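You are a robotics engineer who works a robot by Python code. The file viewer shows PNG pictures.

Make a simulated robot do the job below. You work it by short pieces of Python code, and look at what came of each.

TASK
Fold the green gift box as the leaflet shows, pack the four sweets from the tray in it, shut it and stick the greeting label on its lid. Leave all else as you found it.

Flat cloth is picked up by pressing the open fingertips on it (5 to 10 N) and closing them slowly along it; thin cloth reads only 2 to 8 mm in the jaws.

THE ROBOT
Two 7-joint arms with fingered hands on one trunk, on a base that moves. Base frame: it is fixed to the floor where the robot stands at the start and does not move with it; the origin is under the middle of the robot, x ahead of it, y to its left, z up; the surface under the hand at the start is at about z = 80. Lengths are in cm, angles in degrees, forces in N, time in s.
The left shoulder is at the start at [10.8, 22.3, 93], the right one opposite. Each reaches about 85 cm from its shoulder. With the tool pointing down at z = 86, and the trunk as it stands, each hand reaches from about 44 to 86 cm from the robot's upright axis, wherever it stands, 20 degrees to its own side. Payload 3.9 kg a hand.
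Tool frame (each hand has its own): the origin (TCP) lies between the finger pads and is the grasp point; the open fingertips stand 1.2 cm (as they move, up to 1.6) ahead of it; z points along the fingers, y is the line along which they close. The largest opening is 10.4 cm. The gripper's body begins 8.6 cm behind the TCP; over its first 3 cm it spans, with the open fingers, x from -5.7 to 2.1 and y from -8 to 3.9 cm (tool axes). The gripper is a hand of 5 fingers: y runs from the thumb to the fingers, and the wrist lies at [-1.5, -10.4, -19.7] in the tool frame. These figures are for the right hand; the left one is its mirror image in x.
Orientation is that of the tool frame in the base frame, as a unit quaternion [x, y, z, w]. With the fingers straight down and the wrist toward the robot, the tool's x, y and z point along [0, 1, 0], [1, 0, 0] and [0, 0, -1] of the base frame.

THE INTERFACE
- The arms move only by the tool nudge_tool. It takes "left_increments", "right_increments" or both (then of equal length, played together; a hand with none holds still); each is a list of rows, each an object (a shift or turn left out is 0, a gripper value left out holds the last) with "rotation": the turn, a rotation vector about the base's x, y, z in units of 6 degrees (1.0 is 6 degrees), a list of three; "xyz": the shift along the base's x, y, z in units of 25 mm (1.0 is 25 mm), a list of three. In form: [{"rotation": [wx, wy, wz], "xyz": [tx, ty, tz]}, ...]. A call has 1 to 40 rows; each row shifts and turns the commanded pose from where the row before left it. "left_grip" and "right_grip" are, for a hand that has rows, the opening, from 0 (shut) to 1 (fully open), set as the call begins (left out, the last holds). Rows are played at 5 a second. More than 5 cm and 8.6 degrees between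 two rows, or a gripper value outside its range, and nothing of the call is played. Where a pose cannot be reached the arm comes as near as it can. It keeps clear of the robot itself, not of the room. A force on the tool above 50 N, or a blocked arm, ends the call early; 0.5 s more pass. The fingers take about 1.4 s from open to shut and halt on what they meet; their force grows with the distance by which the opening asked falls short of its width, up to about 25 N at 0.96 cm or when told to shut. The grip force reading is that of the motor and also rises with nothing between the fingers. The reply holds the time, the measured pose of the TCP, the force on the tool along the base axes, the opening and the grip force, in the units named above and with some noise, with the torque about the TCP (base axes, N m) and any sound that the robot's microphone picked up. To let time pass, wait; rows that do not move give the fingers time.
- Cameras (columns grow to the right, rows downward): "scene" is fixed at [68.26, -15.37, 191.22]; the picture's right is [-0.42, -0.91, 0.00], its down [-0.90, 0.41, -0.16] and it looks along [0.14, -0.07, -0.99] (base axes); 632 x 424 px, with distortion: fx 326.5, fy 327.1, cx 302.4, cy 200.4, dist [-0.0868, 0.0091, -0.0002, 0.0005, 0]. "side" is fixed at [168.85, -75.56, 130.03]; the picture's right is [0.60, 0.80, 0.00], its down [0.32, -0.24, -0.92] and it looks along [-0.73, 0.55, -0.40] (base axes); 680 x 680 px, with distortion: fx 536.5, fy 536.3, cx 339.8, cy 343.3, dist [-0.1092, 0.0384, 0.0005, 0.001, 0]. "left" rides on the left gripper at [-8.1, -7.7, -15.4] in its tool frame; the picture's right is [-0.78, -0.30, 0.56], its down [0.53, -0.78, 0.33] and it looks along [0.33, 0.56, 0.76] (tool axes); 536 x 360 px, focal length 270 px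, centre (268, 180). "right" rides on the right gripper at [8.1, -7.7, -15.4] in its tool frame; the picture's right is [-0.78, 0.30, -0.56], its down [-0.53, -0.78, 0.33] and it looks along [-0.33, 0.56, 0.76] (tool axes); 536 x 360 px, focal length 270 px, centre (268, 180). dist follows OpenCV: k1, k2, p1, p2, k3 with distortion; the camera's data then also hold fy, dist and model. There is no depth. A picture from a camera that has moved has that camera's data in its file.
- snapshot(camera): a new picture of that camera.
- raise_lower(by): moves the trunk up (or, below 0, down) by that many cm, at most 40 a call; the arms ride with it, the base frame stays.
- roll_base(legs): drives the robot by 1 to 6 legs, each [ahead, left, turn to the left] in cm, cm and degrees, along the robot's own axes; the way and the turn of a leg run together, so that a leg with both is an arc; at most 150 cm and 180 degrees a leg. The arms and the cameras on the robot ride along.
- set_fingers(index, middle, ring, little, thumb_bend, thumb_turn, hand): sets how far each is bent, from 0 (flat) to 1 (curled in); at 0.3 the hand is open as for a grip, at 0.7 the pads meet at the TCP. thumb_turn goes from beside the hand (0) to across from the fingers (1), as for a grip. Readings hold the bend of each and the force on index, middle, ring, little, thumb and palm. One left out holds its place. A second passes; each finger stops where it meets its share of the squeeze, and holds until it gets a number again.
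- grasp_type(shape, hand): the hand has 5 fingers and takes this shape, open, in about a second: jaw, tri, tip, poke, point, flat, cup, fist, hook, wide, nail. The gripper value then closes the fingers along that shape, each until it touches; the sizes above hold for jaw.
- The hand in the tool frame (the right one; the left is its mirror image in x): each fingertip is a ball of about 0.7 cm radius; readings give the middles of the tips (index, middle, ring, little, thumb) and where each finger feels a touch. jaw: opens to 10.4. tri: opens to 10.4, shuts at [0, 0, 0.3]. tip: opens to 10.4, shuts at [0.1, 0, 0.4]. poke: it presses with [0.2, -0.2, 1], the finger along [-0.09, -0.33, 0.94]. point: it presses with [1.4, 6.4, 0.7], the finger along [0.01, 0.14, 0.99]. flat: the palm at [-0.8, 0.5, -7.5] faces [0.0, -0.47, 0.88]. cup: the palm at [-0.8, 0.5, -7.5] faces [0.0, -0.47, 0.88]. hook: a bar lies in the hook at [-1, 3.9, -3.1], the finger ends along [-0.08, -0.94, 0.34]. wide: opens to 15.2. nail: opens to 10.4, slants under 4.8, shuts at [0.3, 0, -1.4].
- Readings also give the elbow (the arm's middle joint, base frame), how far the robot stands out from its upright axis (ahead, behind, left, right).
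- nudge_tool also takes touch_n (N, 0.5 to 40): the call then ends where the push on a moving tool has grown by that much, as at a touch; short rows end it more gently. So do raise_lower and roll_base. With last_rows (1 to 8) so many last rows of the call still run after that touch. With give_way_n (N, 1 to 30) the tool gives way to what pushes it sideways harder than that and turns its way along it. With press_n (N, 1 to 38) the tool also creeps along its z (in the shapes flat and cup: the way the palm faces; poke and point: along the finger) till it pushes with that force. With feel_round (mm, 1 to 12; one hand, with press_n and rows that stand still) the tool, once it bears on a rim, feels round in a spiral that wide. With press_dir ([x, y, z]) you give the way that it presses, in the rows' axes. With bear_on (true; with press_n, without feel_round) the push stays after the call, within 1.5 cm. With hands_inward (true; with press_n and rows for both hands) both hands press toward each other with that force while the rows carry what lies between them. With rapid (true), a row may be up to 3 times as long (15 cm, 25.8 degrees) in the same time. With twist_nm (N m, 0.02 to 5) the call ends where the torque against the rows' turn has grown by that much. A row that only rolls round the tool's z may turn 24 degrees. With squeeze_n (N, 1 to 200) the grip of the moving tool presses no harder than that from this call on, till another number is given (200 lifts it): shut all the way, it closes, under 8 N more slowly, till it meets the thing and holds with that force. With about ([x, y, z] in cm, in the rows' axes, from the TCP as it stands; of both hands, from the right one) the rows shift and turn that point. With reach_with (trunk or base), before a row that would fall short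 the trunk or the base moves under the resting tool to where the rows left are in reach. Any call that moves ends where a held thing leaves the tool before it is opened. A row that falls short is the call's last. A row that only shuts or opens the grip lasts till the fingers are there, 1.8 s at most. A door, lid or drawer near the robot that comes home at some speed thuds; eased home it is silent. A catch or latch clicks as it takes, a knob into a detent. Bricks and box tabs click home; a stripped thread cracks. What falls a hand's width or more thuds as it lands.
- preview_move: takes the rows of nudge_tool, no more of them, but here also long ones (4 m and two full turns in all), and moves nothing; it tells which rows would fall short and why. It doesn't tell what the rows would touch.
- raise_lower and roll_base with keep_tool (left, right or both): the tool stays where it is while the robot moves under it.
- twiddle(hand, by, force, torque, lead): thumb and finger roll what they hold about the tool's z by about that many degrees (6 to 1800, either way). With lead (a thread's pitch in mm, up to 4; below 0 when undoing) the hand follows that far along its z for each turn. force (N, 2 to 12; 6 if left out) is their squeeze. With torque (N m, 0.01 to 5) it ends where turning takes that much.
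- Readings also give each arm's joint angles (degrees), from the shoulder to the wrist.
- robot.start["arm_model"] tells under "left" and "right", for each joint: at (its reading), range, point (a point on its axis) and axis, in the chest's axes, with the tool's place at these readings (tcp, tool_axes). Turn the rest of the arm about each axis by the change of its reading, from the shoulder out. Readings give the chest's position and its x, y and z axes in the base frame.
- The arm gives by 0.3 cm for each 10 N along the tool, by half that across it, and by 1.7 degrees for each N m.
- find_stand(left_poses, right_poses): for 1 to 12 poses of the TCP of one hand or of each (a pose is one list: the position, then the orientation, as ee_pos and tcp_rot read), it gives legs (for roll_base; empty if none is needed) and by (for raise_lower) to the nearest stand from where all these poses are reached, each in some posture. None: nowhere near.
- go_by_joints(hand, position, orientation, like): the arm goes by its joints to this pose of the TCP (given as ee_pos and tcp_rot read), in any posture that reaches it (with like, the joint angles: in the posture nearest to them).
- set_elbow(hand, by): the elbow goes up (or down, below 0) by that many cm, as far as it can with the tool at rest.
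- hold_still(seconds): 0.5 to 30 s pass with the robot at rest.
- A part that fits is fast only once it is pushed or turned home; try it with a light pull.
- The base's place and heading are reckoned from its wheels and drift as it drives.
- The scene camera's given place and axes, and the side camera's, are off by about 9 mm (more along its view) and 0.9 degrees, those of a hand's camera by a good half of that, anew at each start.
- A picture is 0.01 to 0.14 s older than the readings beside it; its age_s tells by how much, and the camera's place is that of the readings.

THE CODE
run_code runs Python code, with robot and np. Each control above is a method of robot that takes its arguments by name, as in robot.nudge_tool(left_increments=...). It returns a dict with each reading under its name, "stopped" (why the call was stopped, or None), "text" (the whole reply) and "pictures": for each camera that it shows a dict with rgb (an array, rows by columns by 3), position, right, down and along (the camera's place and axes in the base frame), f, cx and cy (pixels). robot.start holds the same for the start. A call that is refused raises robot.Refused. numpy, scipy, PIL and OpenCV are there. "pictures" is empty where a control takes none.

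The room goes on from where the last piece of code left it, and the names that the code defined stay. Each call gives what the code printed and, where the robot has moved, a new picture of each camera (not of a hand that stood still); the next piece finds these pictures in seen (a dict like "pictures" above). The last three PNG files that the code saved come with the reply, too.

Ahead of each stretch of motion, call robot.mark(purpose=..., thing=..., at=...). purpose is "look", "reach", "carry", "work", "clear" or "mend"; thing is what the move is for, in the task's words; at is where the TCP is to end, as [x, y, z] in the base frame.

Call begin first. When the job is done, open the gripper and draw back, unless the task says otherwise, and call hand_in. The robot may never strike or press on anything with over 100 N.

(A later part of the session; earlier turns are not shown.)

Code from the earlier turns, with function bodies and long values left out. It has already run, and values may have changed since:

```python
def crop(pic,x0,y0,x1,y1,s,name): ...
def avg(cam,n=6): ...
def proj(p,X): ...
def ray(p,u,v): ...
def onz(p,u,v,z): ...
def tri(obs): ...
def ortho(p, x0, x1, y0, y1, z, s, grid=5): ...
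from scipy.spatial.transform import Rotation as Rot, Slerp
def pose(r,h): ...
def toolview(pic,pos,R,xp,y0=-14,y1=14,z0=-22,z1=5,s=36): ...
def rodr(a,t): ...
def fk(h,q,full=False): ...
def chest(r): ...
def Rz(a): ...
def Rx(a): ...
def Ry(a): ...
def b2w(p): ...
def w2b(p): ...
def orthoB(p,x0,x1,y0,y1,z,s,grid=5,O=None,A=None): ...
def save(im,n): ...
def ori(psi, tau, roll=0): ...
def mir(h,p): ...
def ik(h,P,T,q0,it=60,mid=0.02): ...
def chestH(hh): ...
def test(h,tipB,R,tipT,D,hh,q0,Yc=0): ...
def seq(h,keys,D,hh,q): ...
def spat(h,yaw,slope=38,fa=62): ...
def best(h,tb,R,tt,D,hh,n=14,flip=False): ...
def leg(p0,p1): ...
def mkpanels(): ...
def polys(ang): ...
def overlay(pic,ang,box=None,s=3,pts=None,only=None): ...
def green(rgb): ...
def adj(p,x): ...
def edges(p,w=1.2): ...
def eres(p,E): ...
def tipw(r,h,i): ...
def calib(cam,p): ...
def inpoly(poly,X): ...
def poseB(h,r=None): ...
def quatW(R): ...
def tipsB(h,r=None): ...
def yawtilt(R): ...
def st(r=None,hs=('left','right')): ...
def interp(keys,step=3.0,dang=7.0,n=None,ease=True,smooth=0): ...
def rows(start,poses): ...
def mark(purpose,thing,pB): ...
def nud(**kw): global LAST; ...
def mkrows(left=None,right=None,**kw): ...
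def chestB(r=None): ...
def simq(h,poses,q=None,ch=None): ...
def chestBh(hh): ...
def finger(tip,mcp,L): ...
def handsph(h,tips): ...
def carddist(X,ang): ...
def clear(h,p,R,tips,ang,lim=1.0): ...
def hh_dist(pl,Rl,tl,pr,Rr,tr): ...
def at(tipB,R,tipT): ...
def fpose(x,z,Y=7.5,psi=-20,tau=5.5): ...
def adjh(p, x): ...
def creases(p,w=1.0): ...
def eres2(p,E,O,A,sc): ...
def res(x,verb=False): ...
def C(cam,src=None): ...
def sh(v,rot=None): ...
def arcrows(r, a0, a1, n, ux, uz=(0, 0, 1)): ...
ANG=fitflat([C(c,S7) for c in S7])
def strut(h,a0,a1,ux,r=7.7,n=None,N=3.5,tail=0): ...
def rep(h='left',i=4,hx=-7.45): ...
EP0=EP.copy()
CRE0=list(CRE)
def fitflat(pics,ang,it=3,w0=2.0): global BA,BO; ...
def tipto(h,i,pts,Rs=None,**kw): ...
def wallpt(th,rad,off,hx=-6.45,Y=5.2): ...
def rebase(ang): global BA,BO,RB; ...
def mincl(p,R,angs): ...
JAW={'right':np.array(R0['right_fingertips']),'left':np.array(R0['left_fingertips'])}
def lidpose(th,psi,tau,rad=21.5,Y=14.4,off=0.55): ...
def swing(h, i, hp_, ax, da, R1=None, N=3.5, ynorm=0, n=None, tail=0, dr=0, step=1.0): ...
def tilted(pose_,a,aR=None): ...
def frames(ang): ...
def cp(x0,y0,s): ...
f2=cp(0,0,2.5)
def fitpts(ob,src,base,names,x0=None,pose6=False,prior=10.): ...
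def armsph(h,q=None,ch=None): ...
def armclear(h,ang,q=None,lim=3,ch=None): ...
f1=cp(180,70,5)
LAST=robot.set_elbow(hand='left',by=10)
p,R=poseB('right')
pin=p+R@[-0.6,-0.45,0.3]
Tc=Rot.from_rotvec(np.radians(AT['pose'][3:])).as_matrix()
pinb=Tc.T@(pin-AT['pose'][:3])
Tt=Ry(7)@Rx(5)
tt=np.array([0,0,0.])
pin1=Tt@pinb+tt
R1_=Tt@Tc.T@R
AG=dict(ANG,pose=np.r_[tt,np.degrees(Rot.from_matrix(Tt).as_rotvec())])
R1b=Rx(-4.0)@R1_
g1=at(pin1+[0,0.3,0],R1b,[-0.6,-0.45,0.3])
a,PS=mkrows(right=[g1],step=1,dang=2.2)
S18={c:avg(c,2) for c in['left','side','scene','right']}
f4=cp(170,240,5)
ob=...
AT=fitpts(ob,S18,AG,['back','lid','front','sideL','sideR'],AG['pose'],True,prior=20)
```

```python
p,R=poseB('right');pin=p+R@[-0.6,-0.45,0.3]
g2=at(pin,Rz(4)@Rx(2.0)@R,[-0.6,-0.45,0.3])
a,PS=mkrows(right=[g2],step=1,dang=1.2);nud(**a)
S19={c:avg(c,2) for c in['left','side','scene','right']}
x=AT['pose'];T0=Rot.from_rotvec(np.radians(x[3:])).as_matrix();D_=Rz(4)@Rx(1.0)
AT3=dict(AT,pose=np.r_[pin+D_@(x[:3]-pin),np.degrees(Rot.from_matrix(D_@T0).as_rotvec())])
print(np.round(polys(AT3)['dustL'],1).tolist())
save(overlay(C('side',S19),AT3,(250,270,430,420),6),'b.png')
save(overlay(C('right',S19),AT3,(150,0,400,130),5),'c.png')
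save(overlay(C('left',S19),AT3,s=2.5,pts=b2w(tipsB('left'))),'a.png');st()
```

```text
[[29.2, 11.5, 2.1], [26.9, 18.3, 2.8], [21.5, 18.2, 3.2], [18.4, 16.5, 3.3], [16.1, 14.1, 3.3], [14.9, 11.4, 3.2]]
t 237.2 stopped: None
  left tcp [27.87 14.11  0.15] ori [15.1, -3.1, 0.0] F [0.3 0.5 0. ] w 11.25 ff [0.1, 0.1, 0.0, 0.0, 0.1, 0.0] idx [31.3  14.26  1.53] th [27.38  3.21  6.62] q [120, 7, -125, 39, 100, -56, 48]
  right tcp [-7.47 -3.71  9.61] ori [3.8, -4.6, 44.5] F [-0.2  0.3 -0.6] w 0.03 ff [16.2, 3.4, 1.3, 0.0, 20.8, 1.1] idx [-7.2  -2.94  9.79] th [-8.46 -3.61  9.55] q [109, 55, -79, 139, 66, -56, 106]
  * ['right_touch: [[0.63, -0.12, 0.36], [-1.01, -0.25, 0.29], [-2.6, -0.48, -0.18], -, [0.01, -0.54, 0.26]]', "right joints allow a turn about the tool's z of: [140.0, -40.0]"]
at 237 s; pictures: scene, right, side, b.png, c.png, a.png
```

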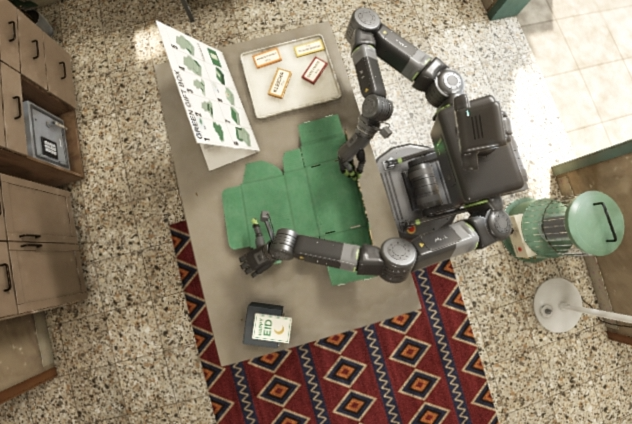

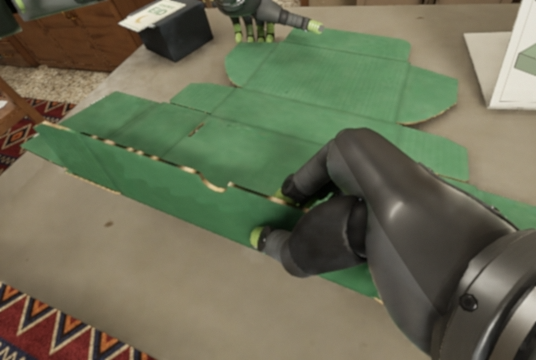

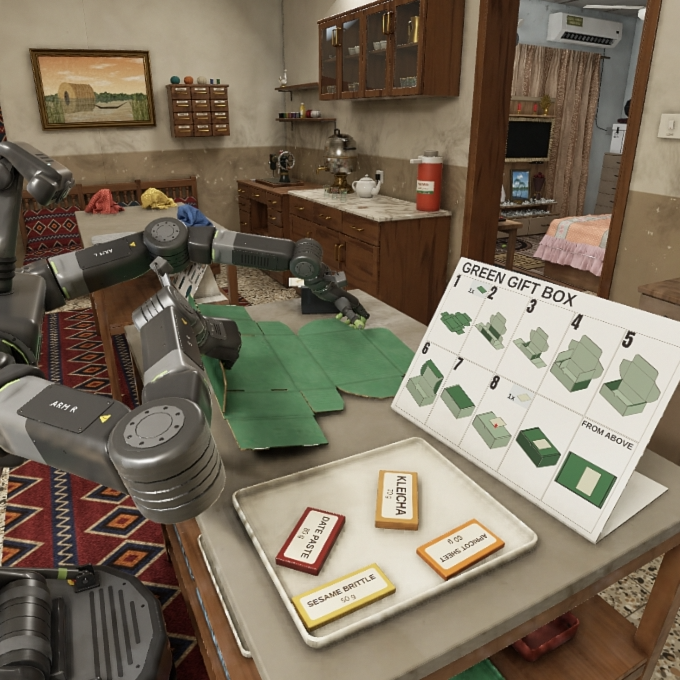

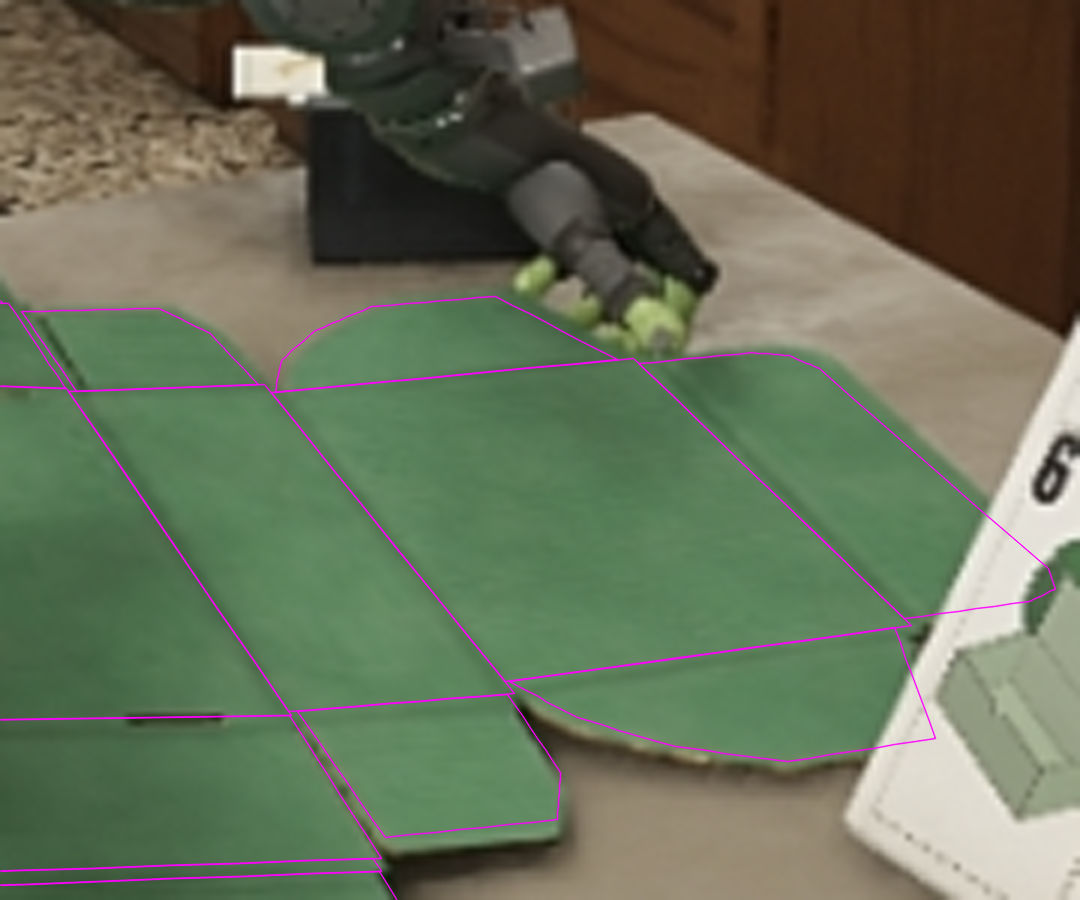

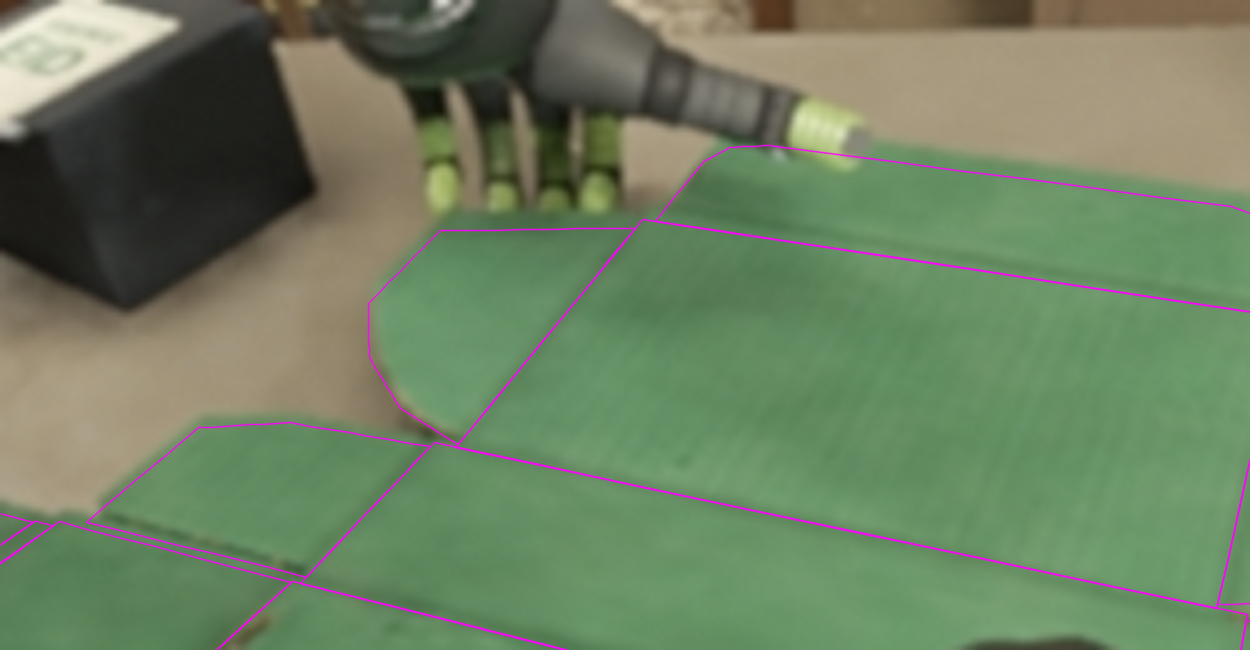

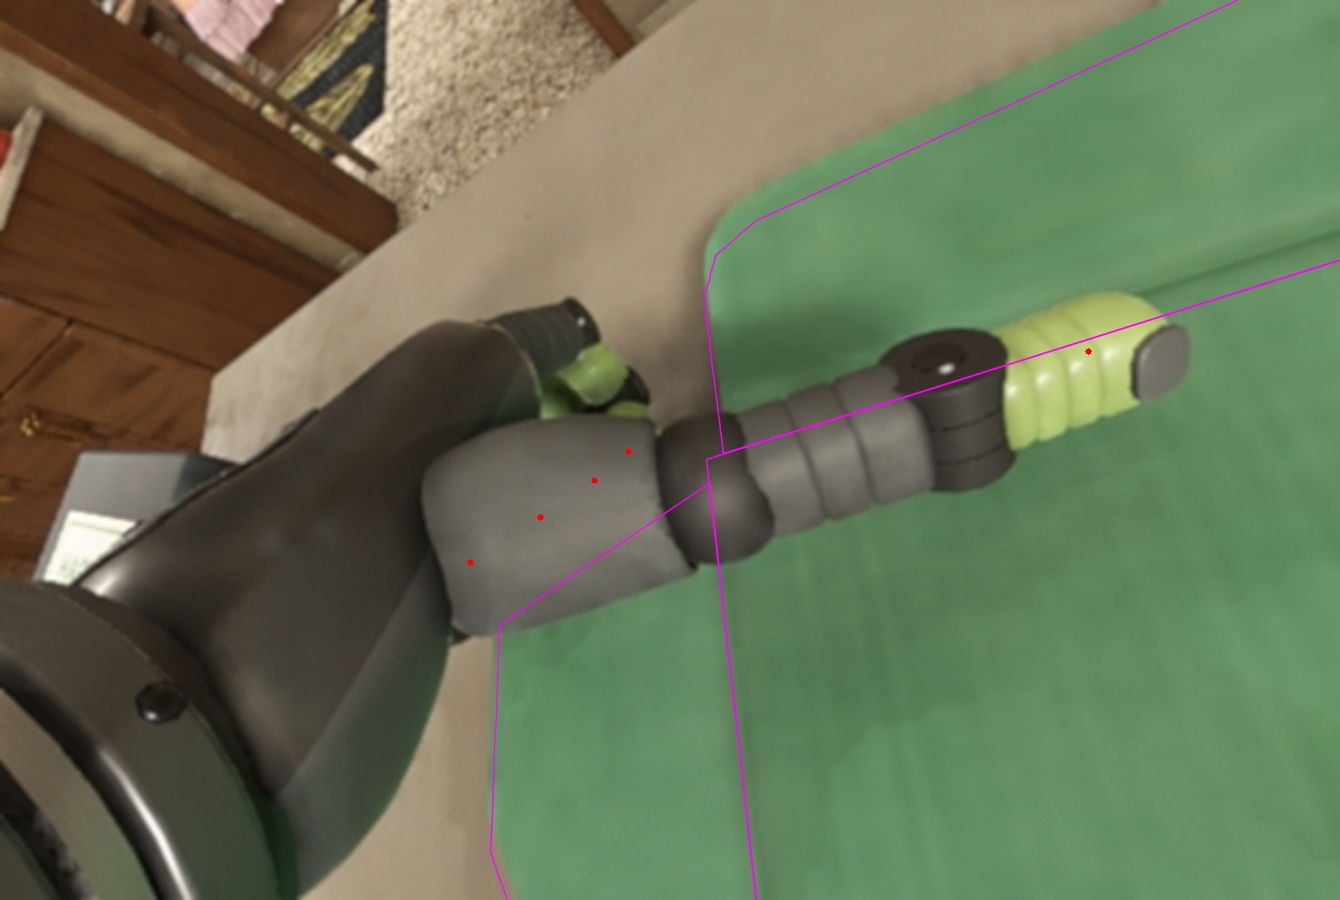

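```python
mark('mend','back wall and lid of the green gift box',poseB('left')[0]+[-3.2,0,0])
nud(left_increments=[sh([-0.6,0,-0.15]),sh([-0.8,0,0]),sh([-0.7,0,0])]+[sh([-0.3,0,0])]*4,touch_n=1.5);st();print(w2b(LAST['left_elbow']))
S20={c:avg(c,2) for c in['left','side','right']}
crop(S20['right'],170,0,340,80,7,'c.png');crop(S20['side'],300,280,400,360,9,'b.png');crop(S20['left'],130,60,400,260,4,'a.png')
```

```text
t 239.4 stopped: None
  left tcp [24.53 14.19 -0.06] ori [15.1, -3.1, -0.1] F [-0.7 -0.3  0.1] w 11.25 ff [0.0, 0.1, 0.1, 0.1, 0.0, 0.0] idx [27.95 14.34  1.32] th [24.03  3.3   6.43] q [124, 14, -122, 57, 90, -57, 60]
  right tcp [-7.48 -3.7   9.6 ] ori [3.8, -4.6, 44.5] F [-0.7 -0.5 -0.2] w 0.03 ff [15.8, 3.5, 1.4, 0.0, 20.9, 1.1] idx [-7.22 -2.93  9.78] th [-8.47 -3.59  9.54] q [109, 55, -79, 139, 66, -56, 106]
  * ['right_touch: [[0.56, -0.1, 0.45], [-0.98, -0.3, 0.27], [-2.79, -0.55, -0.12], -, [-0.03, -0.47, 0.31]]', "left joints allow a turn about the tool's z of: [70.0, -40.0]"]
[-11.31853542  27.85538743  25.5       ]
at 239 s; pictures: scene, left, side, c.png, b.png, a.png
```

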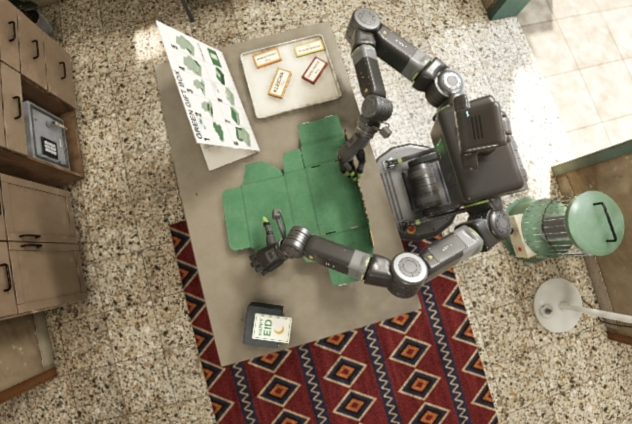

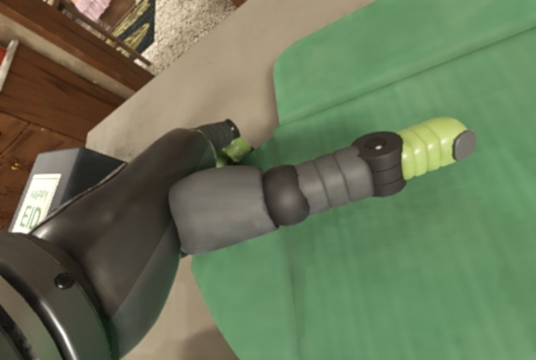

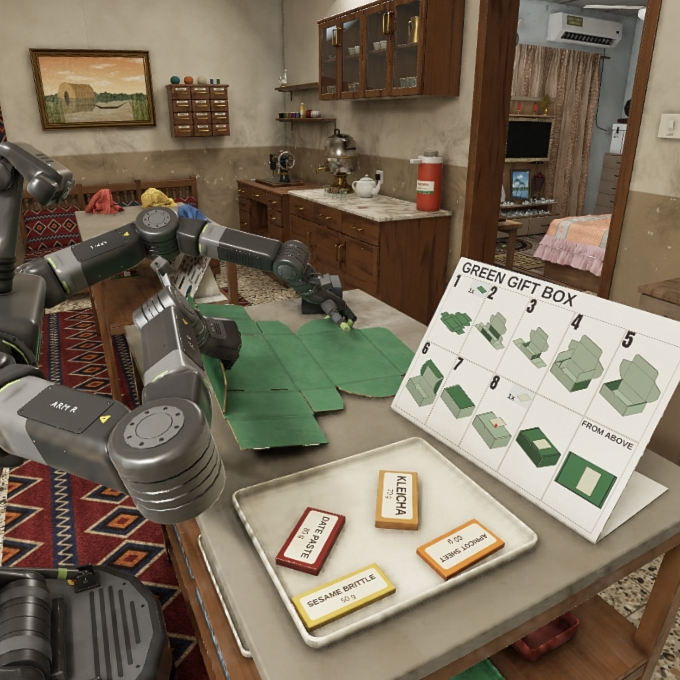

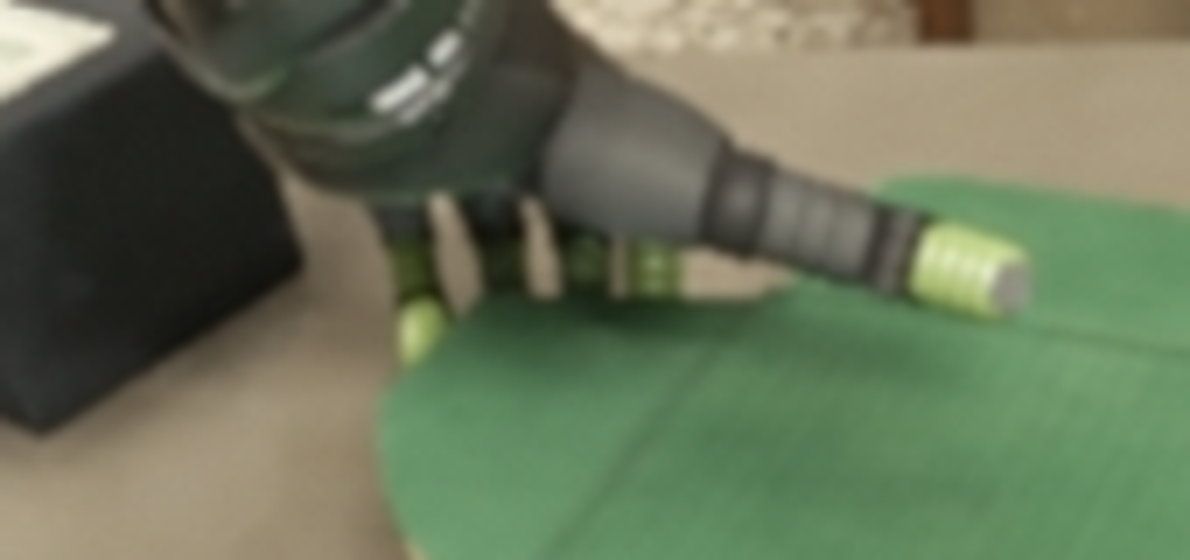

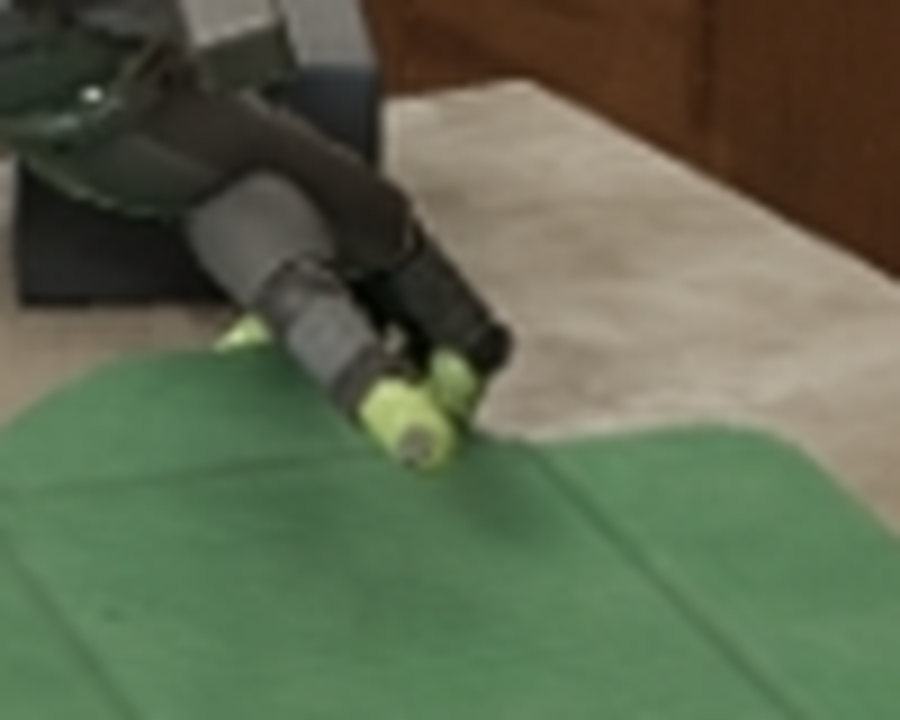

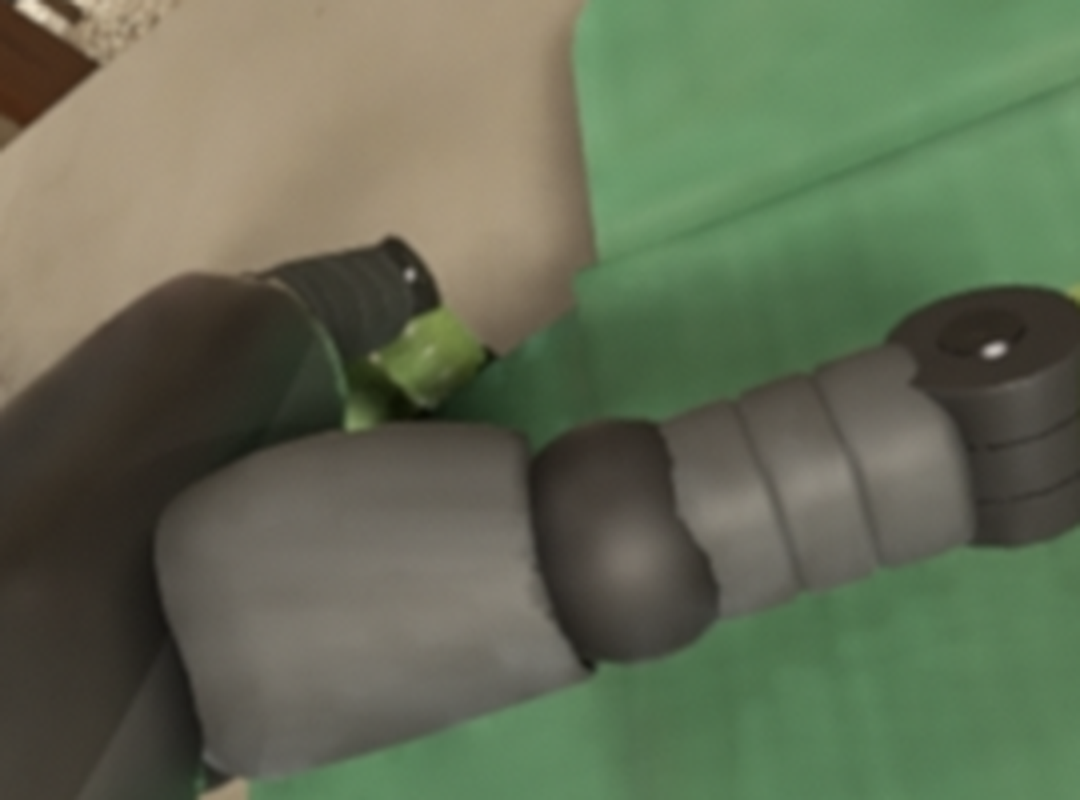

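```python
p,R=poseB('right')
for dp in(-7,-4,-2):
    g3=at([-8.05,-3.5,3.1],Ry(dp)@Rx(-5.5)@R,[-0.6,-0.45,0.3]);print(dp,yawtilt(g3[1]),simq('right',[g3,g3])[1],armclear('right',ANG,simq('right',[g3,g3])[1][0]))
g3=at([-8.05,-3.5,3.1],Ry(-4)@Rx(-5.5)@R,[-0.6,-0.45,0.3])
a,PS=mkrows(right=[g3],step=0.9,dang=2);pv=robot.preview_move(**a)['text'].split('\n')[0];print(pv)
if 'every row' in pv:
    mark('mend','green gift box blank (lay it flat)',g3[0])
    nud(**a);st()
    S21={c:avg(c,2) for c in['left','side','right','scene']}
    A2=dict(ANG,back=5);save(overlay(C('side',S21),A2,(170,260,430,480),5),'b.png');save(overlay(C('right',S21),A2,s=2.5),'c.png')
```

```text
-7 [9.0, 6.6, 38.2] ([99, 52, -81, 143, 46, -61, 108], 0.0, 0) []
-4 [6.6, 1.8, 38.6] ([100, 52, -81, 141, 50, -61, 107], 0.0, 0) []
-2 [5.1, -1.5, 38.8] ([101, 52, -81, 140, 53, -60, 106], 0.0, 0) []
every row is in reach
t 241.6 stopped: None
  left tcp [24.51 14.22 -0.06] ori [15.1, -3.2, -0.1] F [ 1.1  0.4 -0.2] w 11.26 ff [1.3, 0.0, 0.0, 0.0, 0.0, 0.1] idx [28.1  14.35  1.33] th [24.03  3.33  6.44] q [124, 14, -122, 57, 90, -57, 60]
  right tcp [-7.64 -2.94  3.97] ori [6.9, 1.9, 38.8] F [-1.3  0.3  7.5] w 0.03 ff [15.9, 3.5, 0.9, 0.0, 22.0, 1.7] idx [-7.38 -2.16  4.09] th [-8.62 -2.84  3.83] q [104, 52, -85, 142, 50, -60, 110]
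  * ['left_touch: [[-1.03, 4.47, -2.74], -, -, -, -]', 'right_touch: [[0.56, -0.05, 0.42], [-1.0, -0.35, 0.3], [-2.57, -0.42, 0.07], -, [0.04, -0.52, 0.32]]', "right joints allow a turn about the tool's z of: [140.0, -50.0]"]
at 242 s; pictures: scene, right, side, b.png, c.png
```

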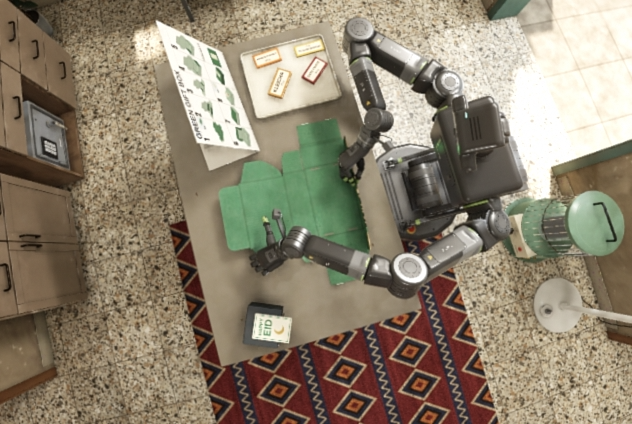

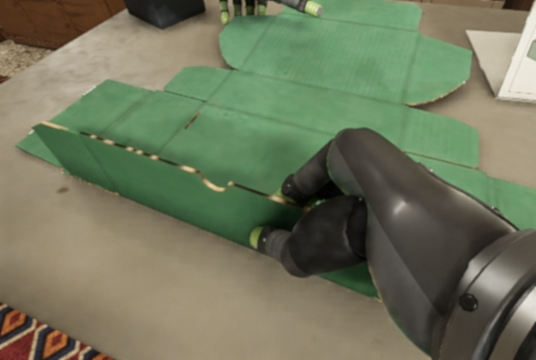

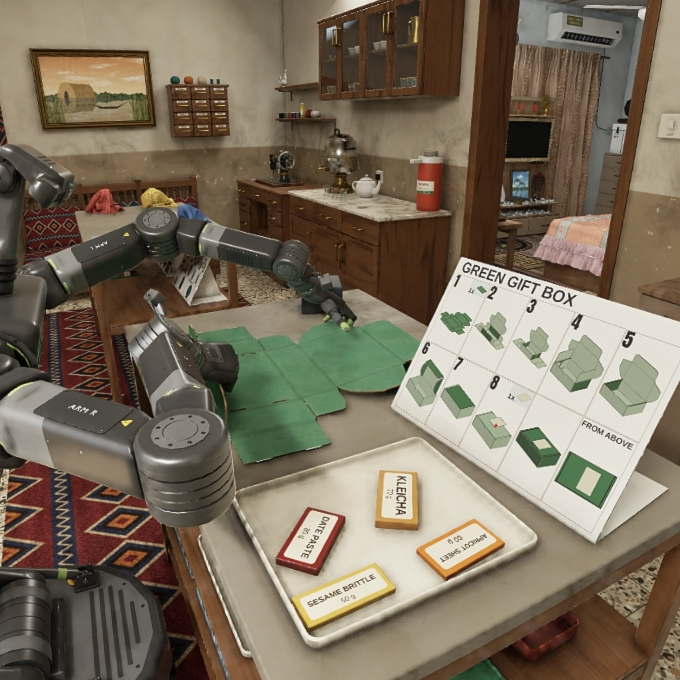

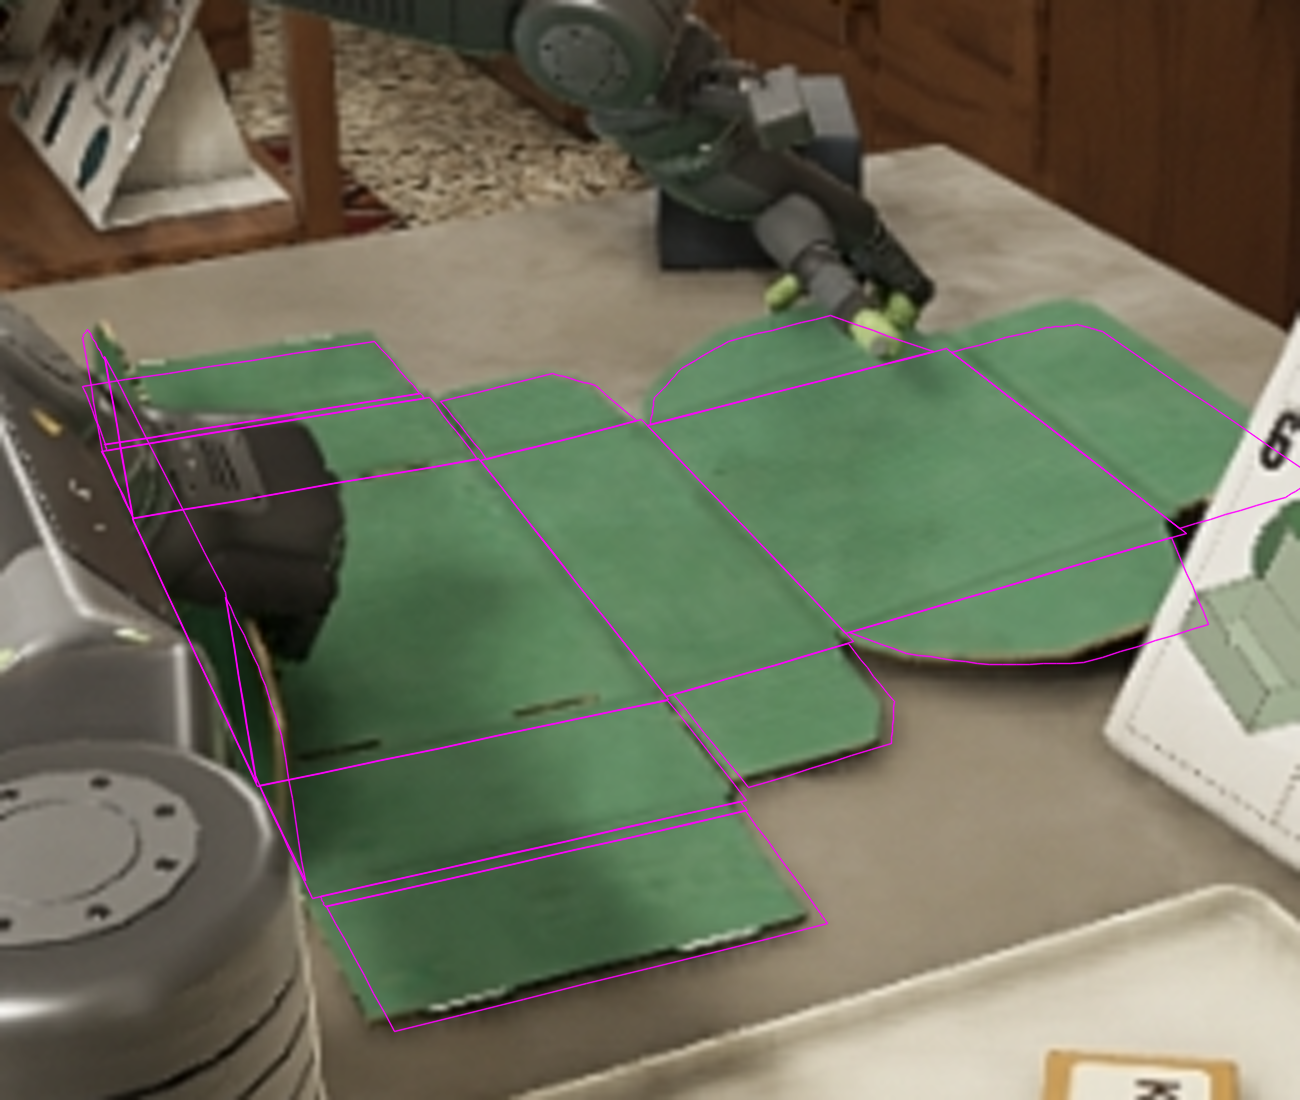

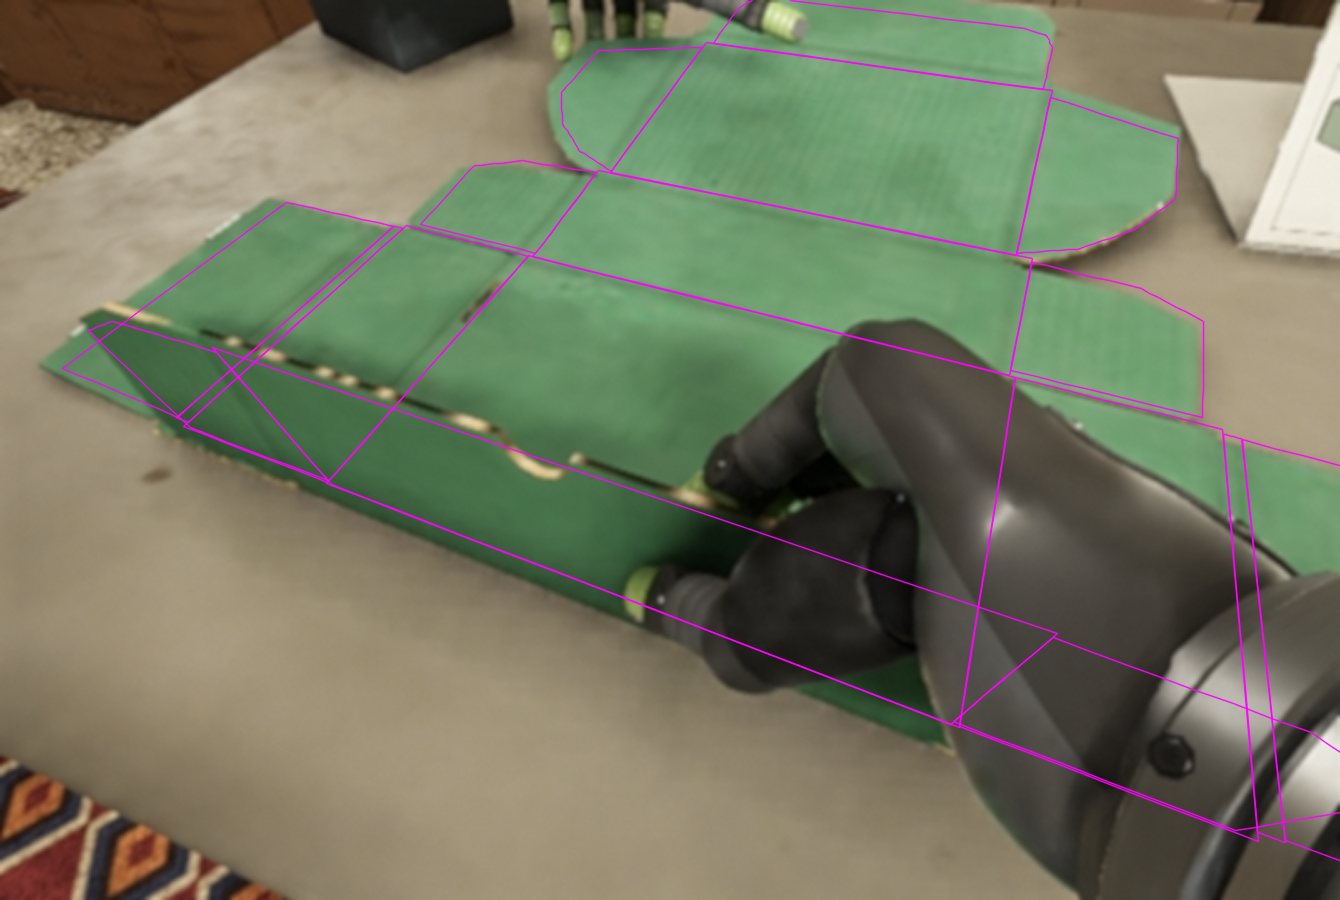

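```python
hp=at([-2.7,-1.2,2.2],ori(8,-2.5),JAW['right'][0])
p,R=poseB('right')
a,PS=mkrows(right=[(p+[0,0,0.9],R),(hp[0]+[0,0,1.0],ori(7,0,12)),(hp[0]+[0,0,0.3],hp[1])],step=1,dang=5)
a['right_increments']=[sh([0,0,0.15])]*2+[{}]*2+a['right_increments']
mark('work','green gift box blank (hold its base)',hp[0]-[0,0,1.2])
nud(**a,right_grip=1,squeeze_n=200);st()
nud(right_increments=[{}]*8,press_n=18,bear_on=True,press_dir=[0,0,-1]);st()
S22={c:avg(c,2) for c in['left','side','right','scene']}
EP=EP0[np.abs(EP0[:,0])<7.7];CRE=[c for c in CRE0 if -7.7<c[0]<8]
A2=dict(ANG,back=3,lid=4);fitflat([C(c,S22) for c in S22],A2,w0=1.5)
save(overlay(C('side',S22),A2,(170,260,430,480),5),'b.png');save(overlay(C('right',S22),A2,s=2),'c.png')
```

```text
t 244.8 stopped: None
  left tcp [24.48 14.23 -0.09] ori [15.1, -3.1, 0.0] F [ 0.6 -0.2 -1.1] w 11.22 ff [0.3, 0.0, 0.1, 0.0, 0.1, 0.1] idx [27.93 14.29  1.41] th [23.98  3.33  6.38] q [124, 14, -122, 57, 90, -57, 60]
  right tcp [-8.38 -2.63  3.28] ori [7.8, -2.5, -0.1] F [-0.1 -0.  -0.5] w 9.56 ff [0.1, 0.0, 0.0, 0.0, 0.0, 0.0] idx [-2.58 -1.26  2.76] th [-14.38  -3.41   3.48] q [122, 24, -90, 130, 70, -92, 100]
  * ["right joints allow a turn about the tool's z of: [120.0, -250.0]"]
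t 247.2 stopped: None
  left tcp [24.38 14.15 -0.03] ori [15.1, -3.1, 0.0] F [ 0.2  0.3 -0.7] w 11.22 ff [0.7, 0.0, 0.2, 0.0, 0.2, 0.1] idx [27.84 14.22  1.47] th [23.89  3.25  6.44] q [124, 14, -122, 57, 90, -57, 60]
  right tcp [-8.17 -2.62  1.51] ori [7.5, 0.0, -0.1] F [-4.4 -2.7 19.1] w 9.56 ff [0.0, 19.4, 0.0, 0.1, 0.0, 0.1] idx [-2.35 -1.26  1.25] th [-14.17  -3.37   1.44] q [120, 24, -93, 132, 64, -92, 103]
  * ['left_mean force: [0.17, 0.43, -0.48]', 'left_touch: [[-0.98, 4.27, -2.73], -, -, -, -]', 'right_mean force: [0.52, -2.46, 10.55]', 'right_still pressing with: 18', 'right_touch: [-, [-0.89, 5.98, 1.25], -, -, -]', "right joints allow a turn about the tool's z of: [120.0, -250.0]"]
[0, 35, 16, 50] [-0.72  0.33  0.  ] 0.0
at 252 s; pictures: scene, right, side, b.png, c.png
```

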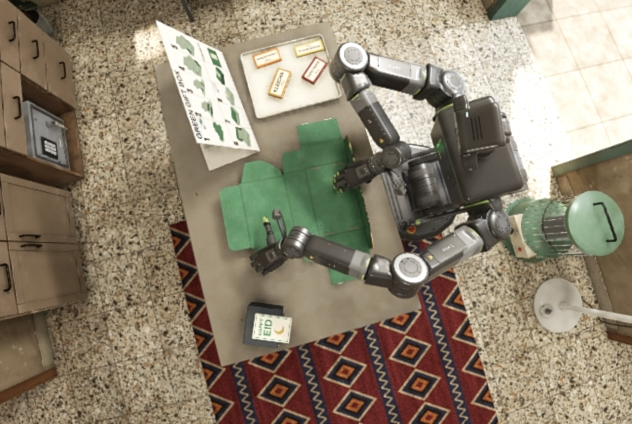

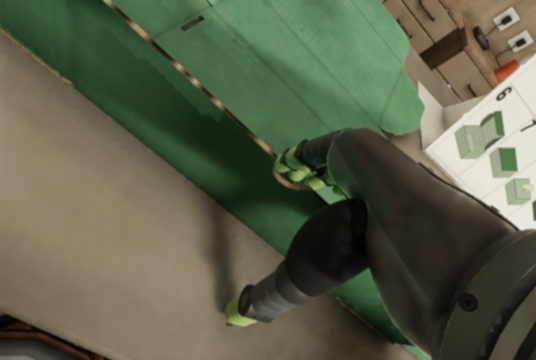

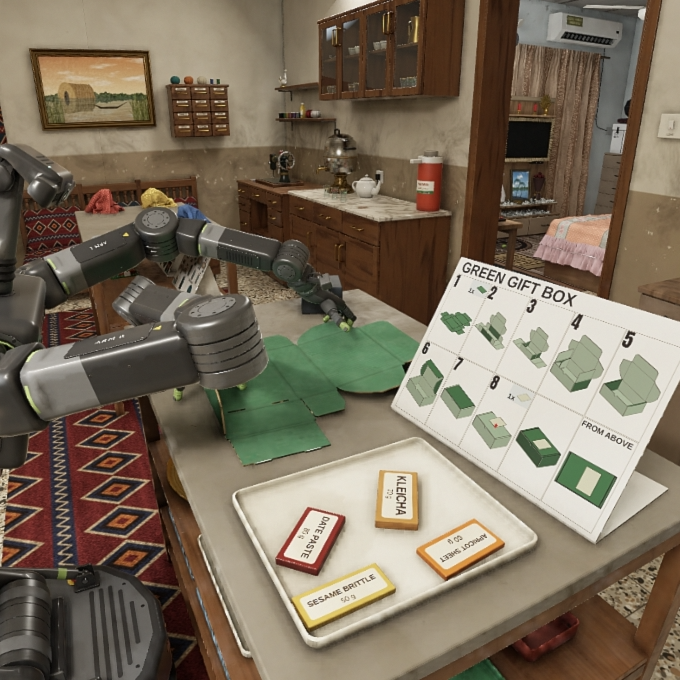

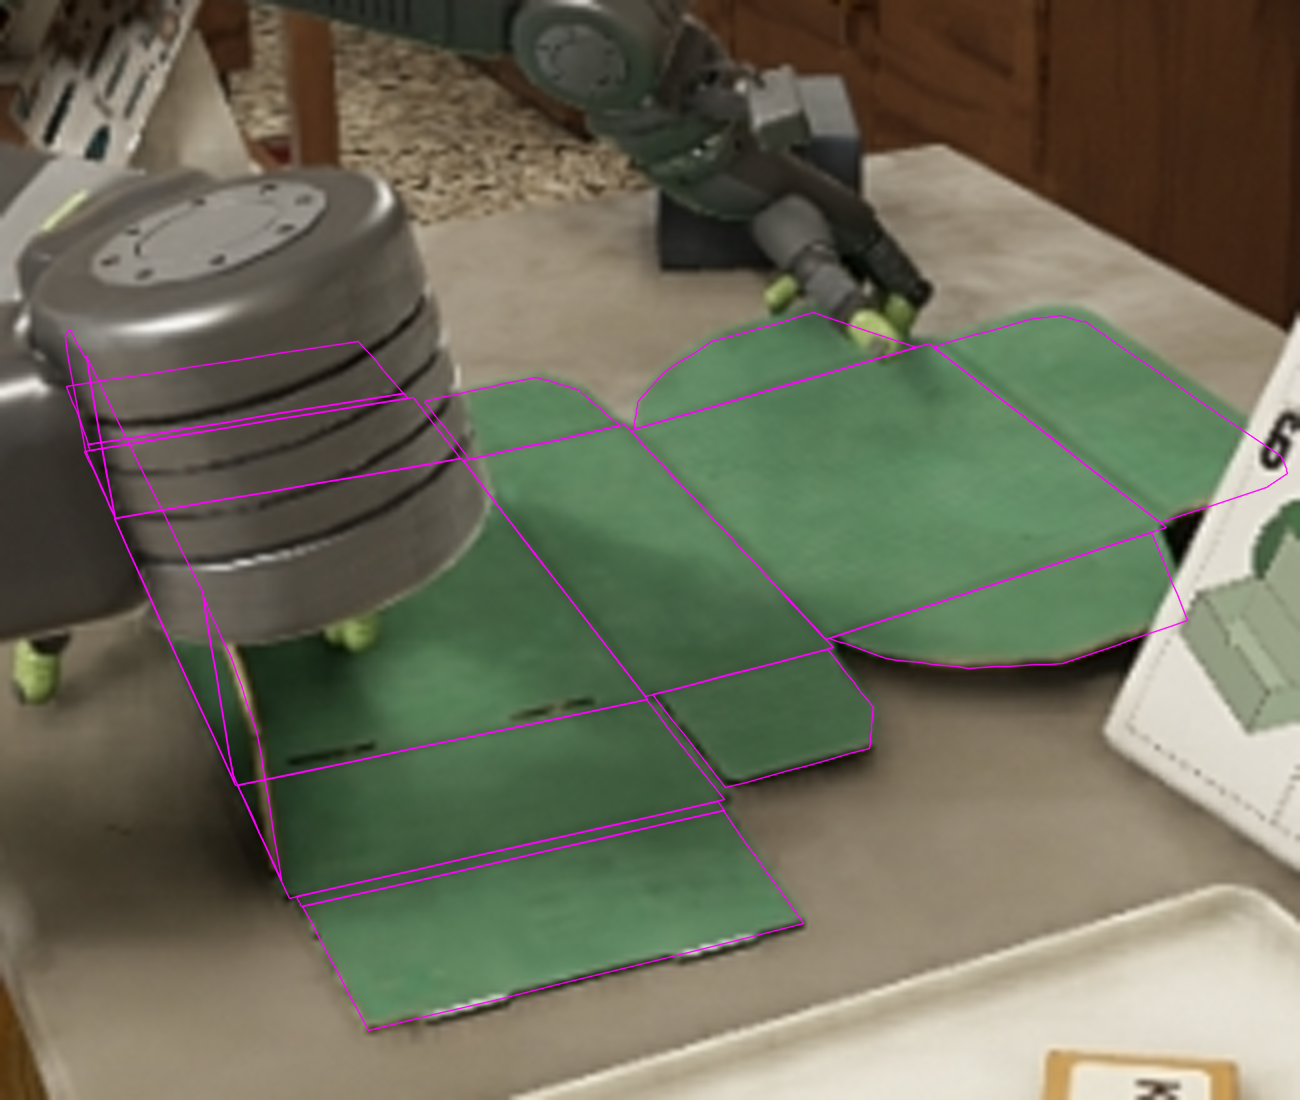

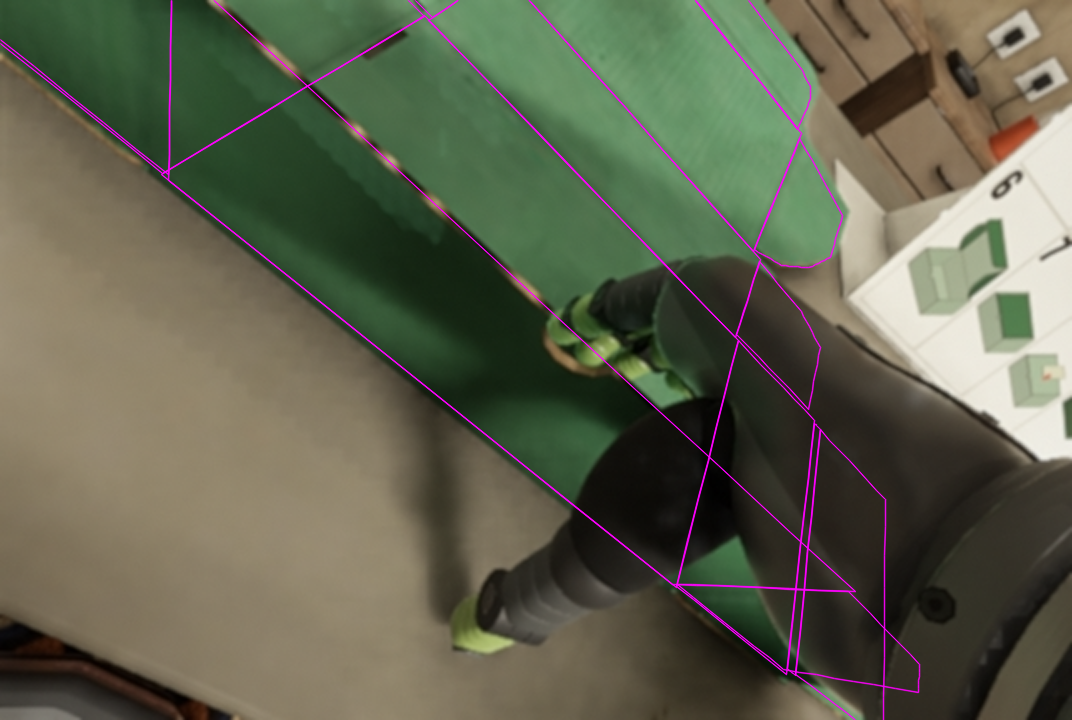

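```python
ANG.update(dx=A2['dx'],dy=A2['dy'],yaw=0);rebase(ANG);st()
HK=np.array(LAST['left_fingertips'])
def hookpose(th,r,psi,tau=-3,Y=13.9):
    t=np.radians(th);return at([7.8+r*np.cos(t),Y,0.125+r*np.sin(t)],ori(psi,tau),HK[0])
ks=[hookpose(*v) for v in[(10,20.75,15),(20,20.6,14),(30,20.35,12),(42,20.05,9),(55,19.8,5),(68,19.7,2),(80,19.7,0),(90,19.7,-3)]]
q=simq('left',ks)
for k_,qq,t in zip(ks,q,(10,20,30,42,55,68,80,90)):
    A_=dict(ANG,back=t+2.5-5,lid=8);print(qq,[c for c in clear('left',*k_,HK,A_,1.0) if not c.startswith('th1')],armclear('left',A_,qq[0]))
a,PS=mkrows(left=ks,step=1.2);pv=robot.preview_move(**a)['text'].split('\n')[0];print(pv)
if 'every row' in pv:
    mark('work','back wall and lid of the green gift box',ks[-1][0])
    a['left_increments']+=[{}]*2;nud(**a);st()
    S23={c:avg(c,2) for c in['left','side','right','scene']}
    A2=dict(ANG,back=87,lid=8)
    save(overlay(C('side',S23),A2,(170,190,430,480),4),'b.png');save(overlay(C('right',S23),A2,s=2),'c.png');save(overlay(C('left',S23),A2,s=2),'a.png')
```

```text
t 247.2 stopped: None
  left tcp [25.1  13.82 -0.03] ori [15.1, -3.1, 0.0] F [ 0.2  0.3 -0.7] w 11.22 ff [0.7, 0.0, 0.2, 0.0, 0.2, 0.1] idx [28.56 13.89  1.47] th [24.61  2.92  6.44] q [124, 14, -122, 57, 90, -57, 60]
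  right tcp [-7.45 -2.95  1.51] ori [7.5, 0.0, -0.1] F [-4.4 -2.7 19.1] w 9.56 ff [0.0, 19.4, 0.0, 0.1, 0.0, 0.1] idx [-1.63 -1.59  1.25] th [-13.45  -3.7    1.44] q [120, 24, -93, 132, 64, -92, 103]
  * ['left_mean force: [0.17, 0.43, -0.48]', 'left_touch: [[-0.98, 4.27, -2.73], -, -, -, -]', 'right_mean force: [0.52, -2.46, 10.55]', 'right_still pressing with: 18', 'right_touch: [-, [-0.89, 5.98, 1.25], -, -, -]', "right joints allow a turn about the tool's z of: [120.0, -250.0]"]
([123, 16, -113, 56, 85, -63, 57], 0.0, 0) ['idx2/dustL 0.5', 'idx3/dustL 0.1', 'lit2/dustL 0.9', 'lit3/dustL 0.7', 'mid2/dustL 0.8', 'mid3/dustL 0.6', 'ring2/dustL 0.5', 'ring3/dustL -0.1'] []
([124, 18, -107, 59, 82, -69, 56], 0.0, 0) ['idx2/dustL 0.6', 'idx3/dustL 0.1', 'lit2/dustL 1.0', 'lit3/dustL 0.9', 'mid2/dustL 0.8', 'mid3/dustL 0.6', 'ring2/dustL 0.5', 'ring3/dustL -0.3'] []
([125, 21, -102, 63, 80, -73, 55], 0.0, 0) ['idx2/dustL 0.6', 'idx3/dustL 0.0', 'mid2/dustL 0.9', 'mid3/dustL 0.5', 'ring2/dustL 0.5', 'ring3/dustL -0.4'] []
([128, 25, -97, 70, 80, -78, 53], 0.0, 0) ['idx2/dustL 0.8', 'idx3/dustL -0.0', 'mid2/dustL 1.0', 'mid3/dustL 0.4', 'ring2/dustL 0.6', 'ring3/dustL -0.5'] []
([130, 30, -93, 78, 81, -81, 52], 0.0, 0) ['idx3/dustL -0.0', 'lit3/dustL 1.0', 'mid3/dustL 0.4', 'ring2/dustL 0.8', 'ring3/dustL -0.4'] []
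([132, 34, -90, 87, 83, -85, 53], 0.0, 0) ['idx3/dustL -0.0', 'lit3/dustL 1.0', 'mid3/dustL 0.3', 'ring3/dustL -0.3'] []
([133, 38, -87, 95, 84, -88, 55], 0.0, 0) ['idx3/dustL -0.0', 'mid3/dustL 0.2', 'ring3/dustL -0.2'] []
([134, 42, -85, 102, 86, -90, 56], 0.0, 0) ['idx3/dustL -0.0', 'mid3/dustL 0.2', 'ring3/dustL 0.0'] []
every row is in reach
t 261.0 stopped: None
  left tcp [ 4.69 14.76 18.46] ori [-2.9, -3.0, -0.3] F [1.8 0.4 0.6] w 11.27 ff [1.4, 0.0, 0.1, 0.1, 0.1, 0.0] idx [ 8.16 13.86 19.91] th [ 0.83  4.59 24.99] q [152, 41, -111, 103, 97, -73, 56]
  right tcp [-7.27 -2.73  1.37] ori [7.5, 0.2, -0.2] F [ 0.8 -0.9 17.5] w 9.59 ff [0.1, 17.8, 0.0, 0.1, 0.1, 0.2] idx [-1.44 -1.37  1.13] th [-13.27  -3.48   1.27] q [119, 24, -94, 132, 63, -91, 103]
  * ['left_mean force: [0.05, 1.28, -0.19]', 'left_touch: [[-0.95, 2.8, -1.37], -, -, -, -]', 'right_mean force: [0.86, 1.04, 17.58]', 'right_still pressing with: 18', 'right_touch: [-, [-0.85, 6.19, 1.07], -, -, -]', "left joints allow a turn about the tool's z of: [130.0, -120.0]"]
at 266 s; pictures: scene, left, side, b.png, c.png, a.png
```

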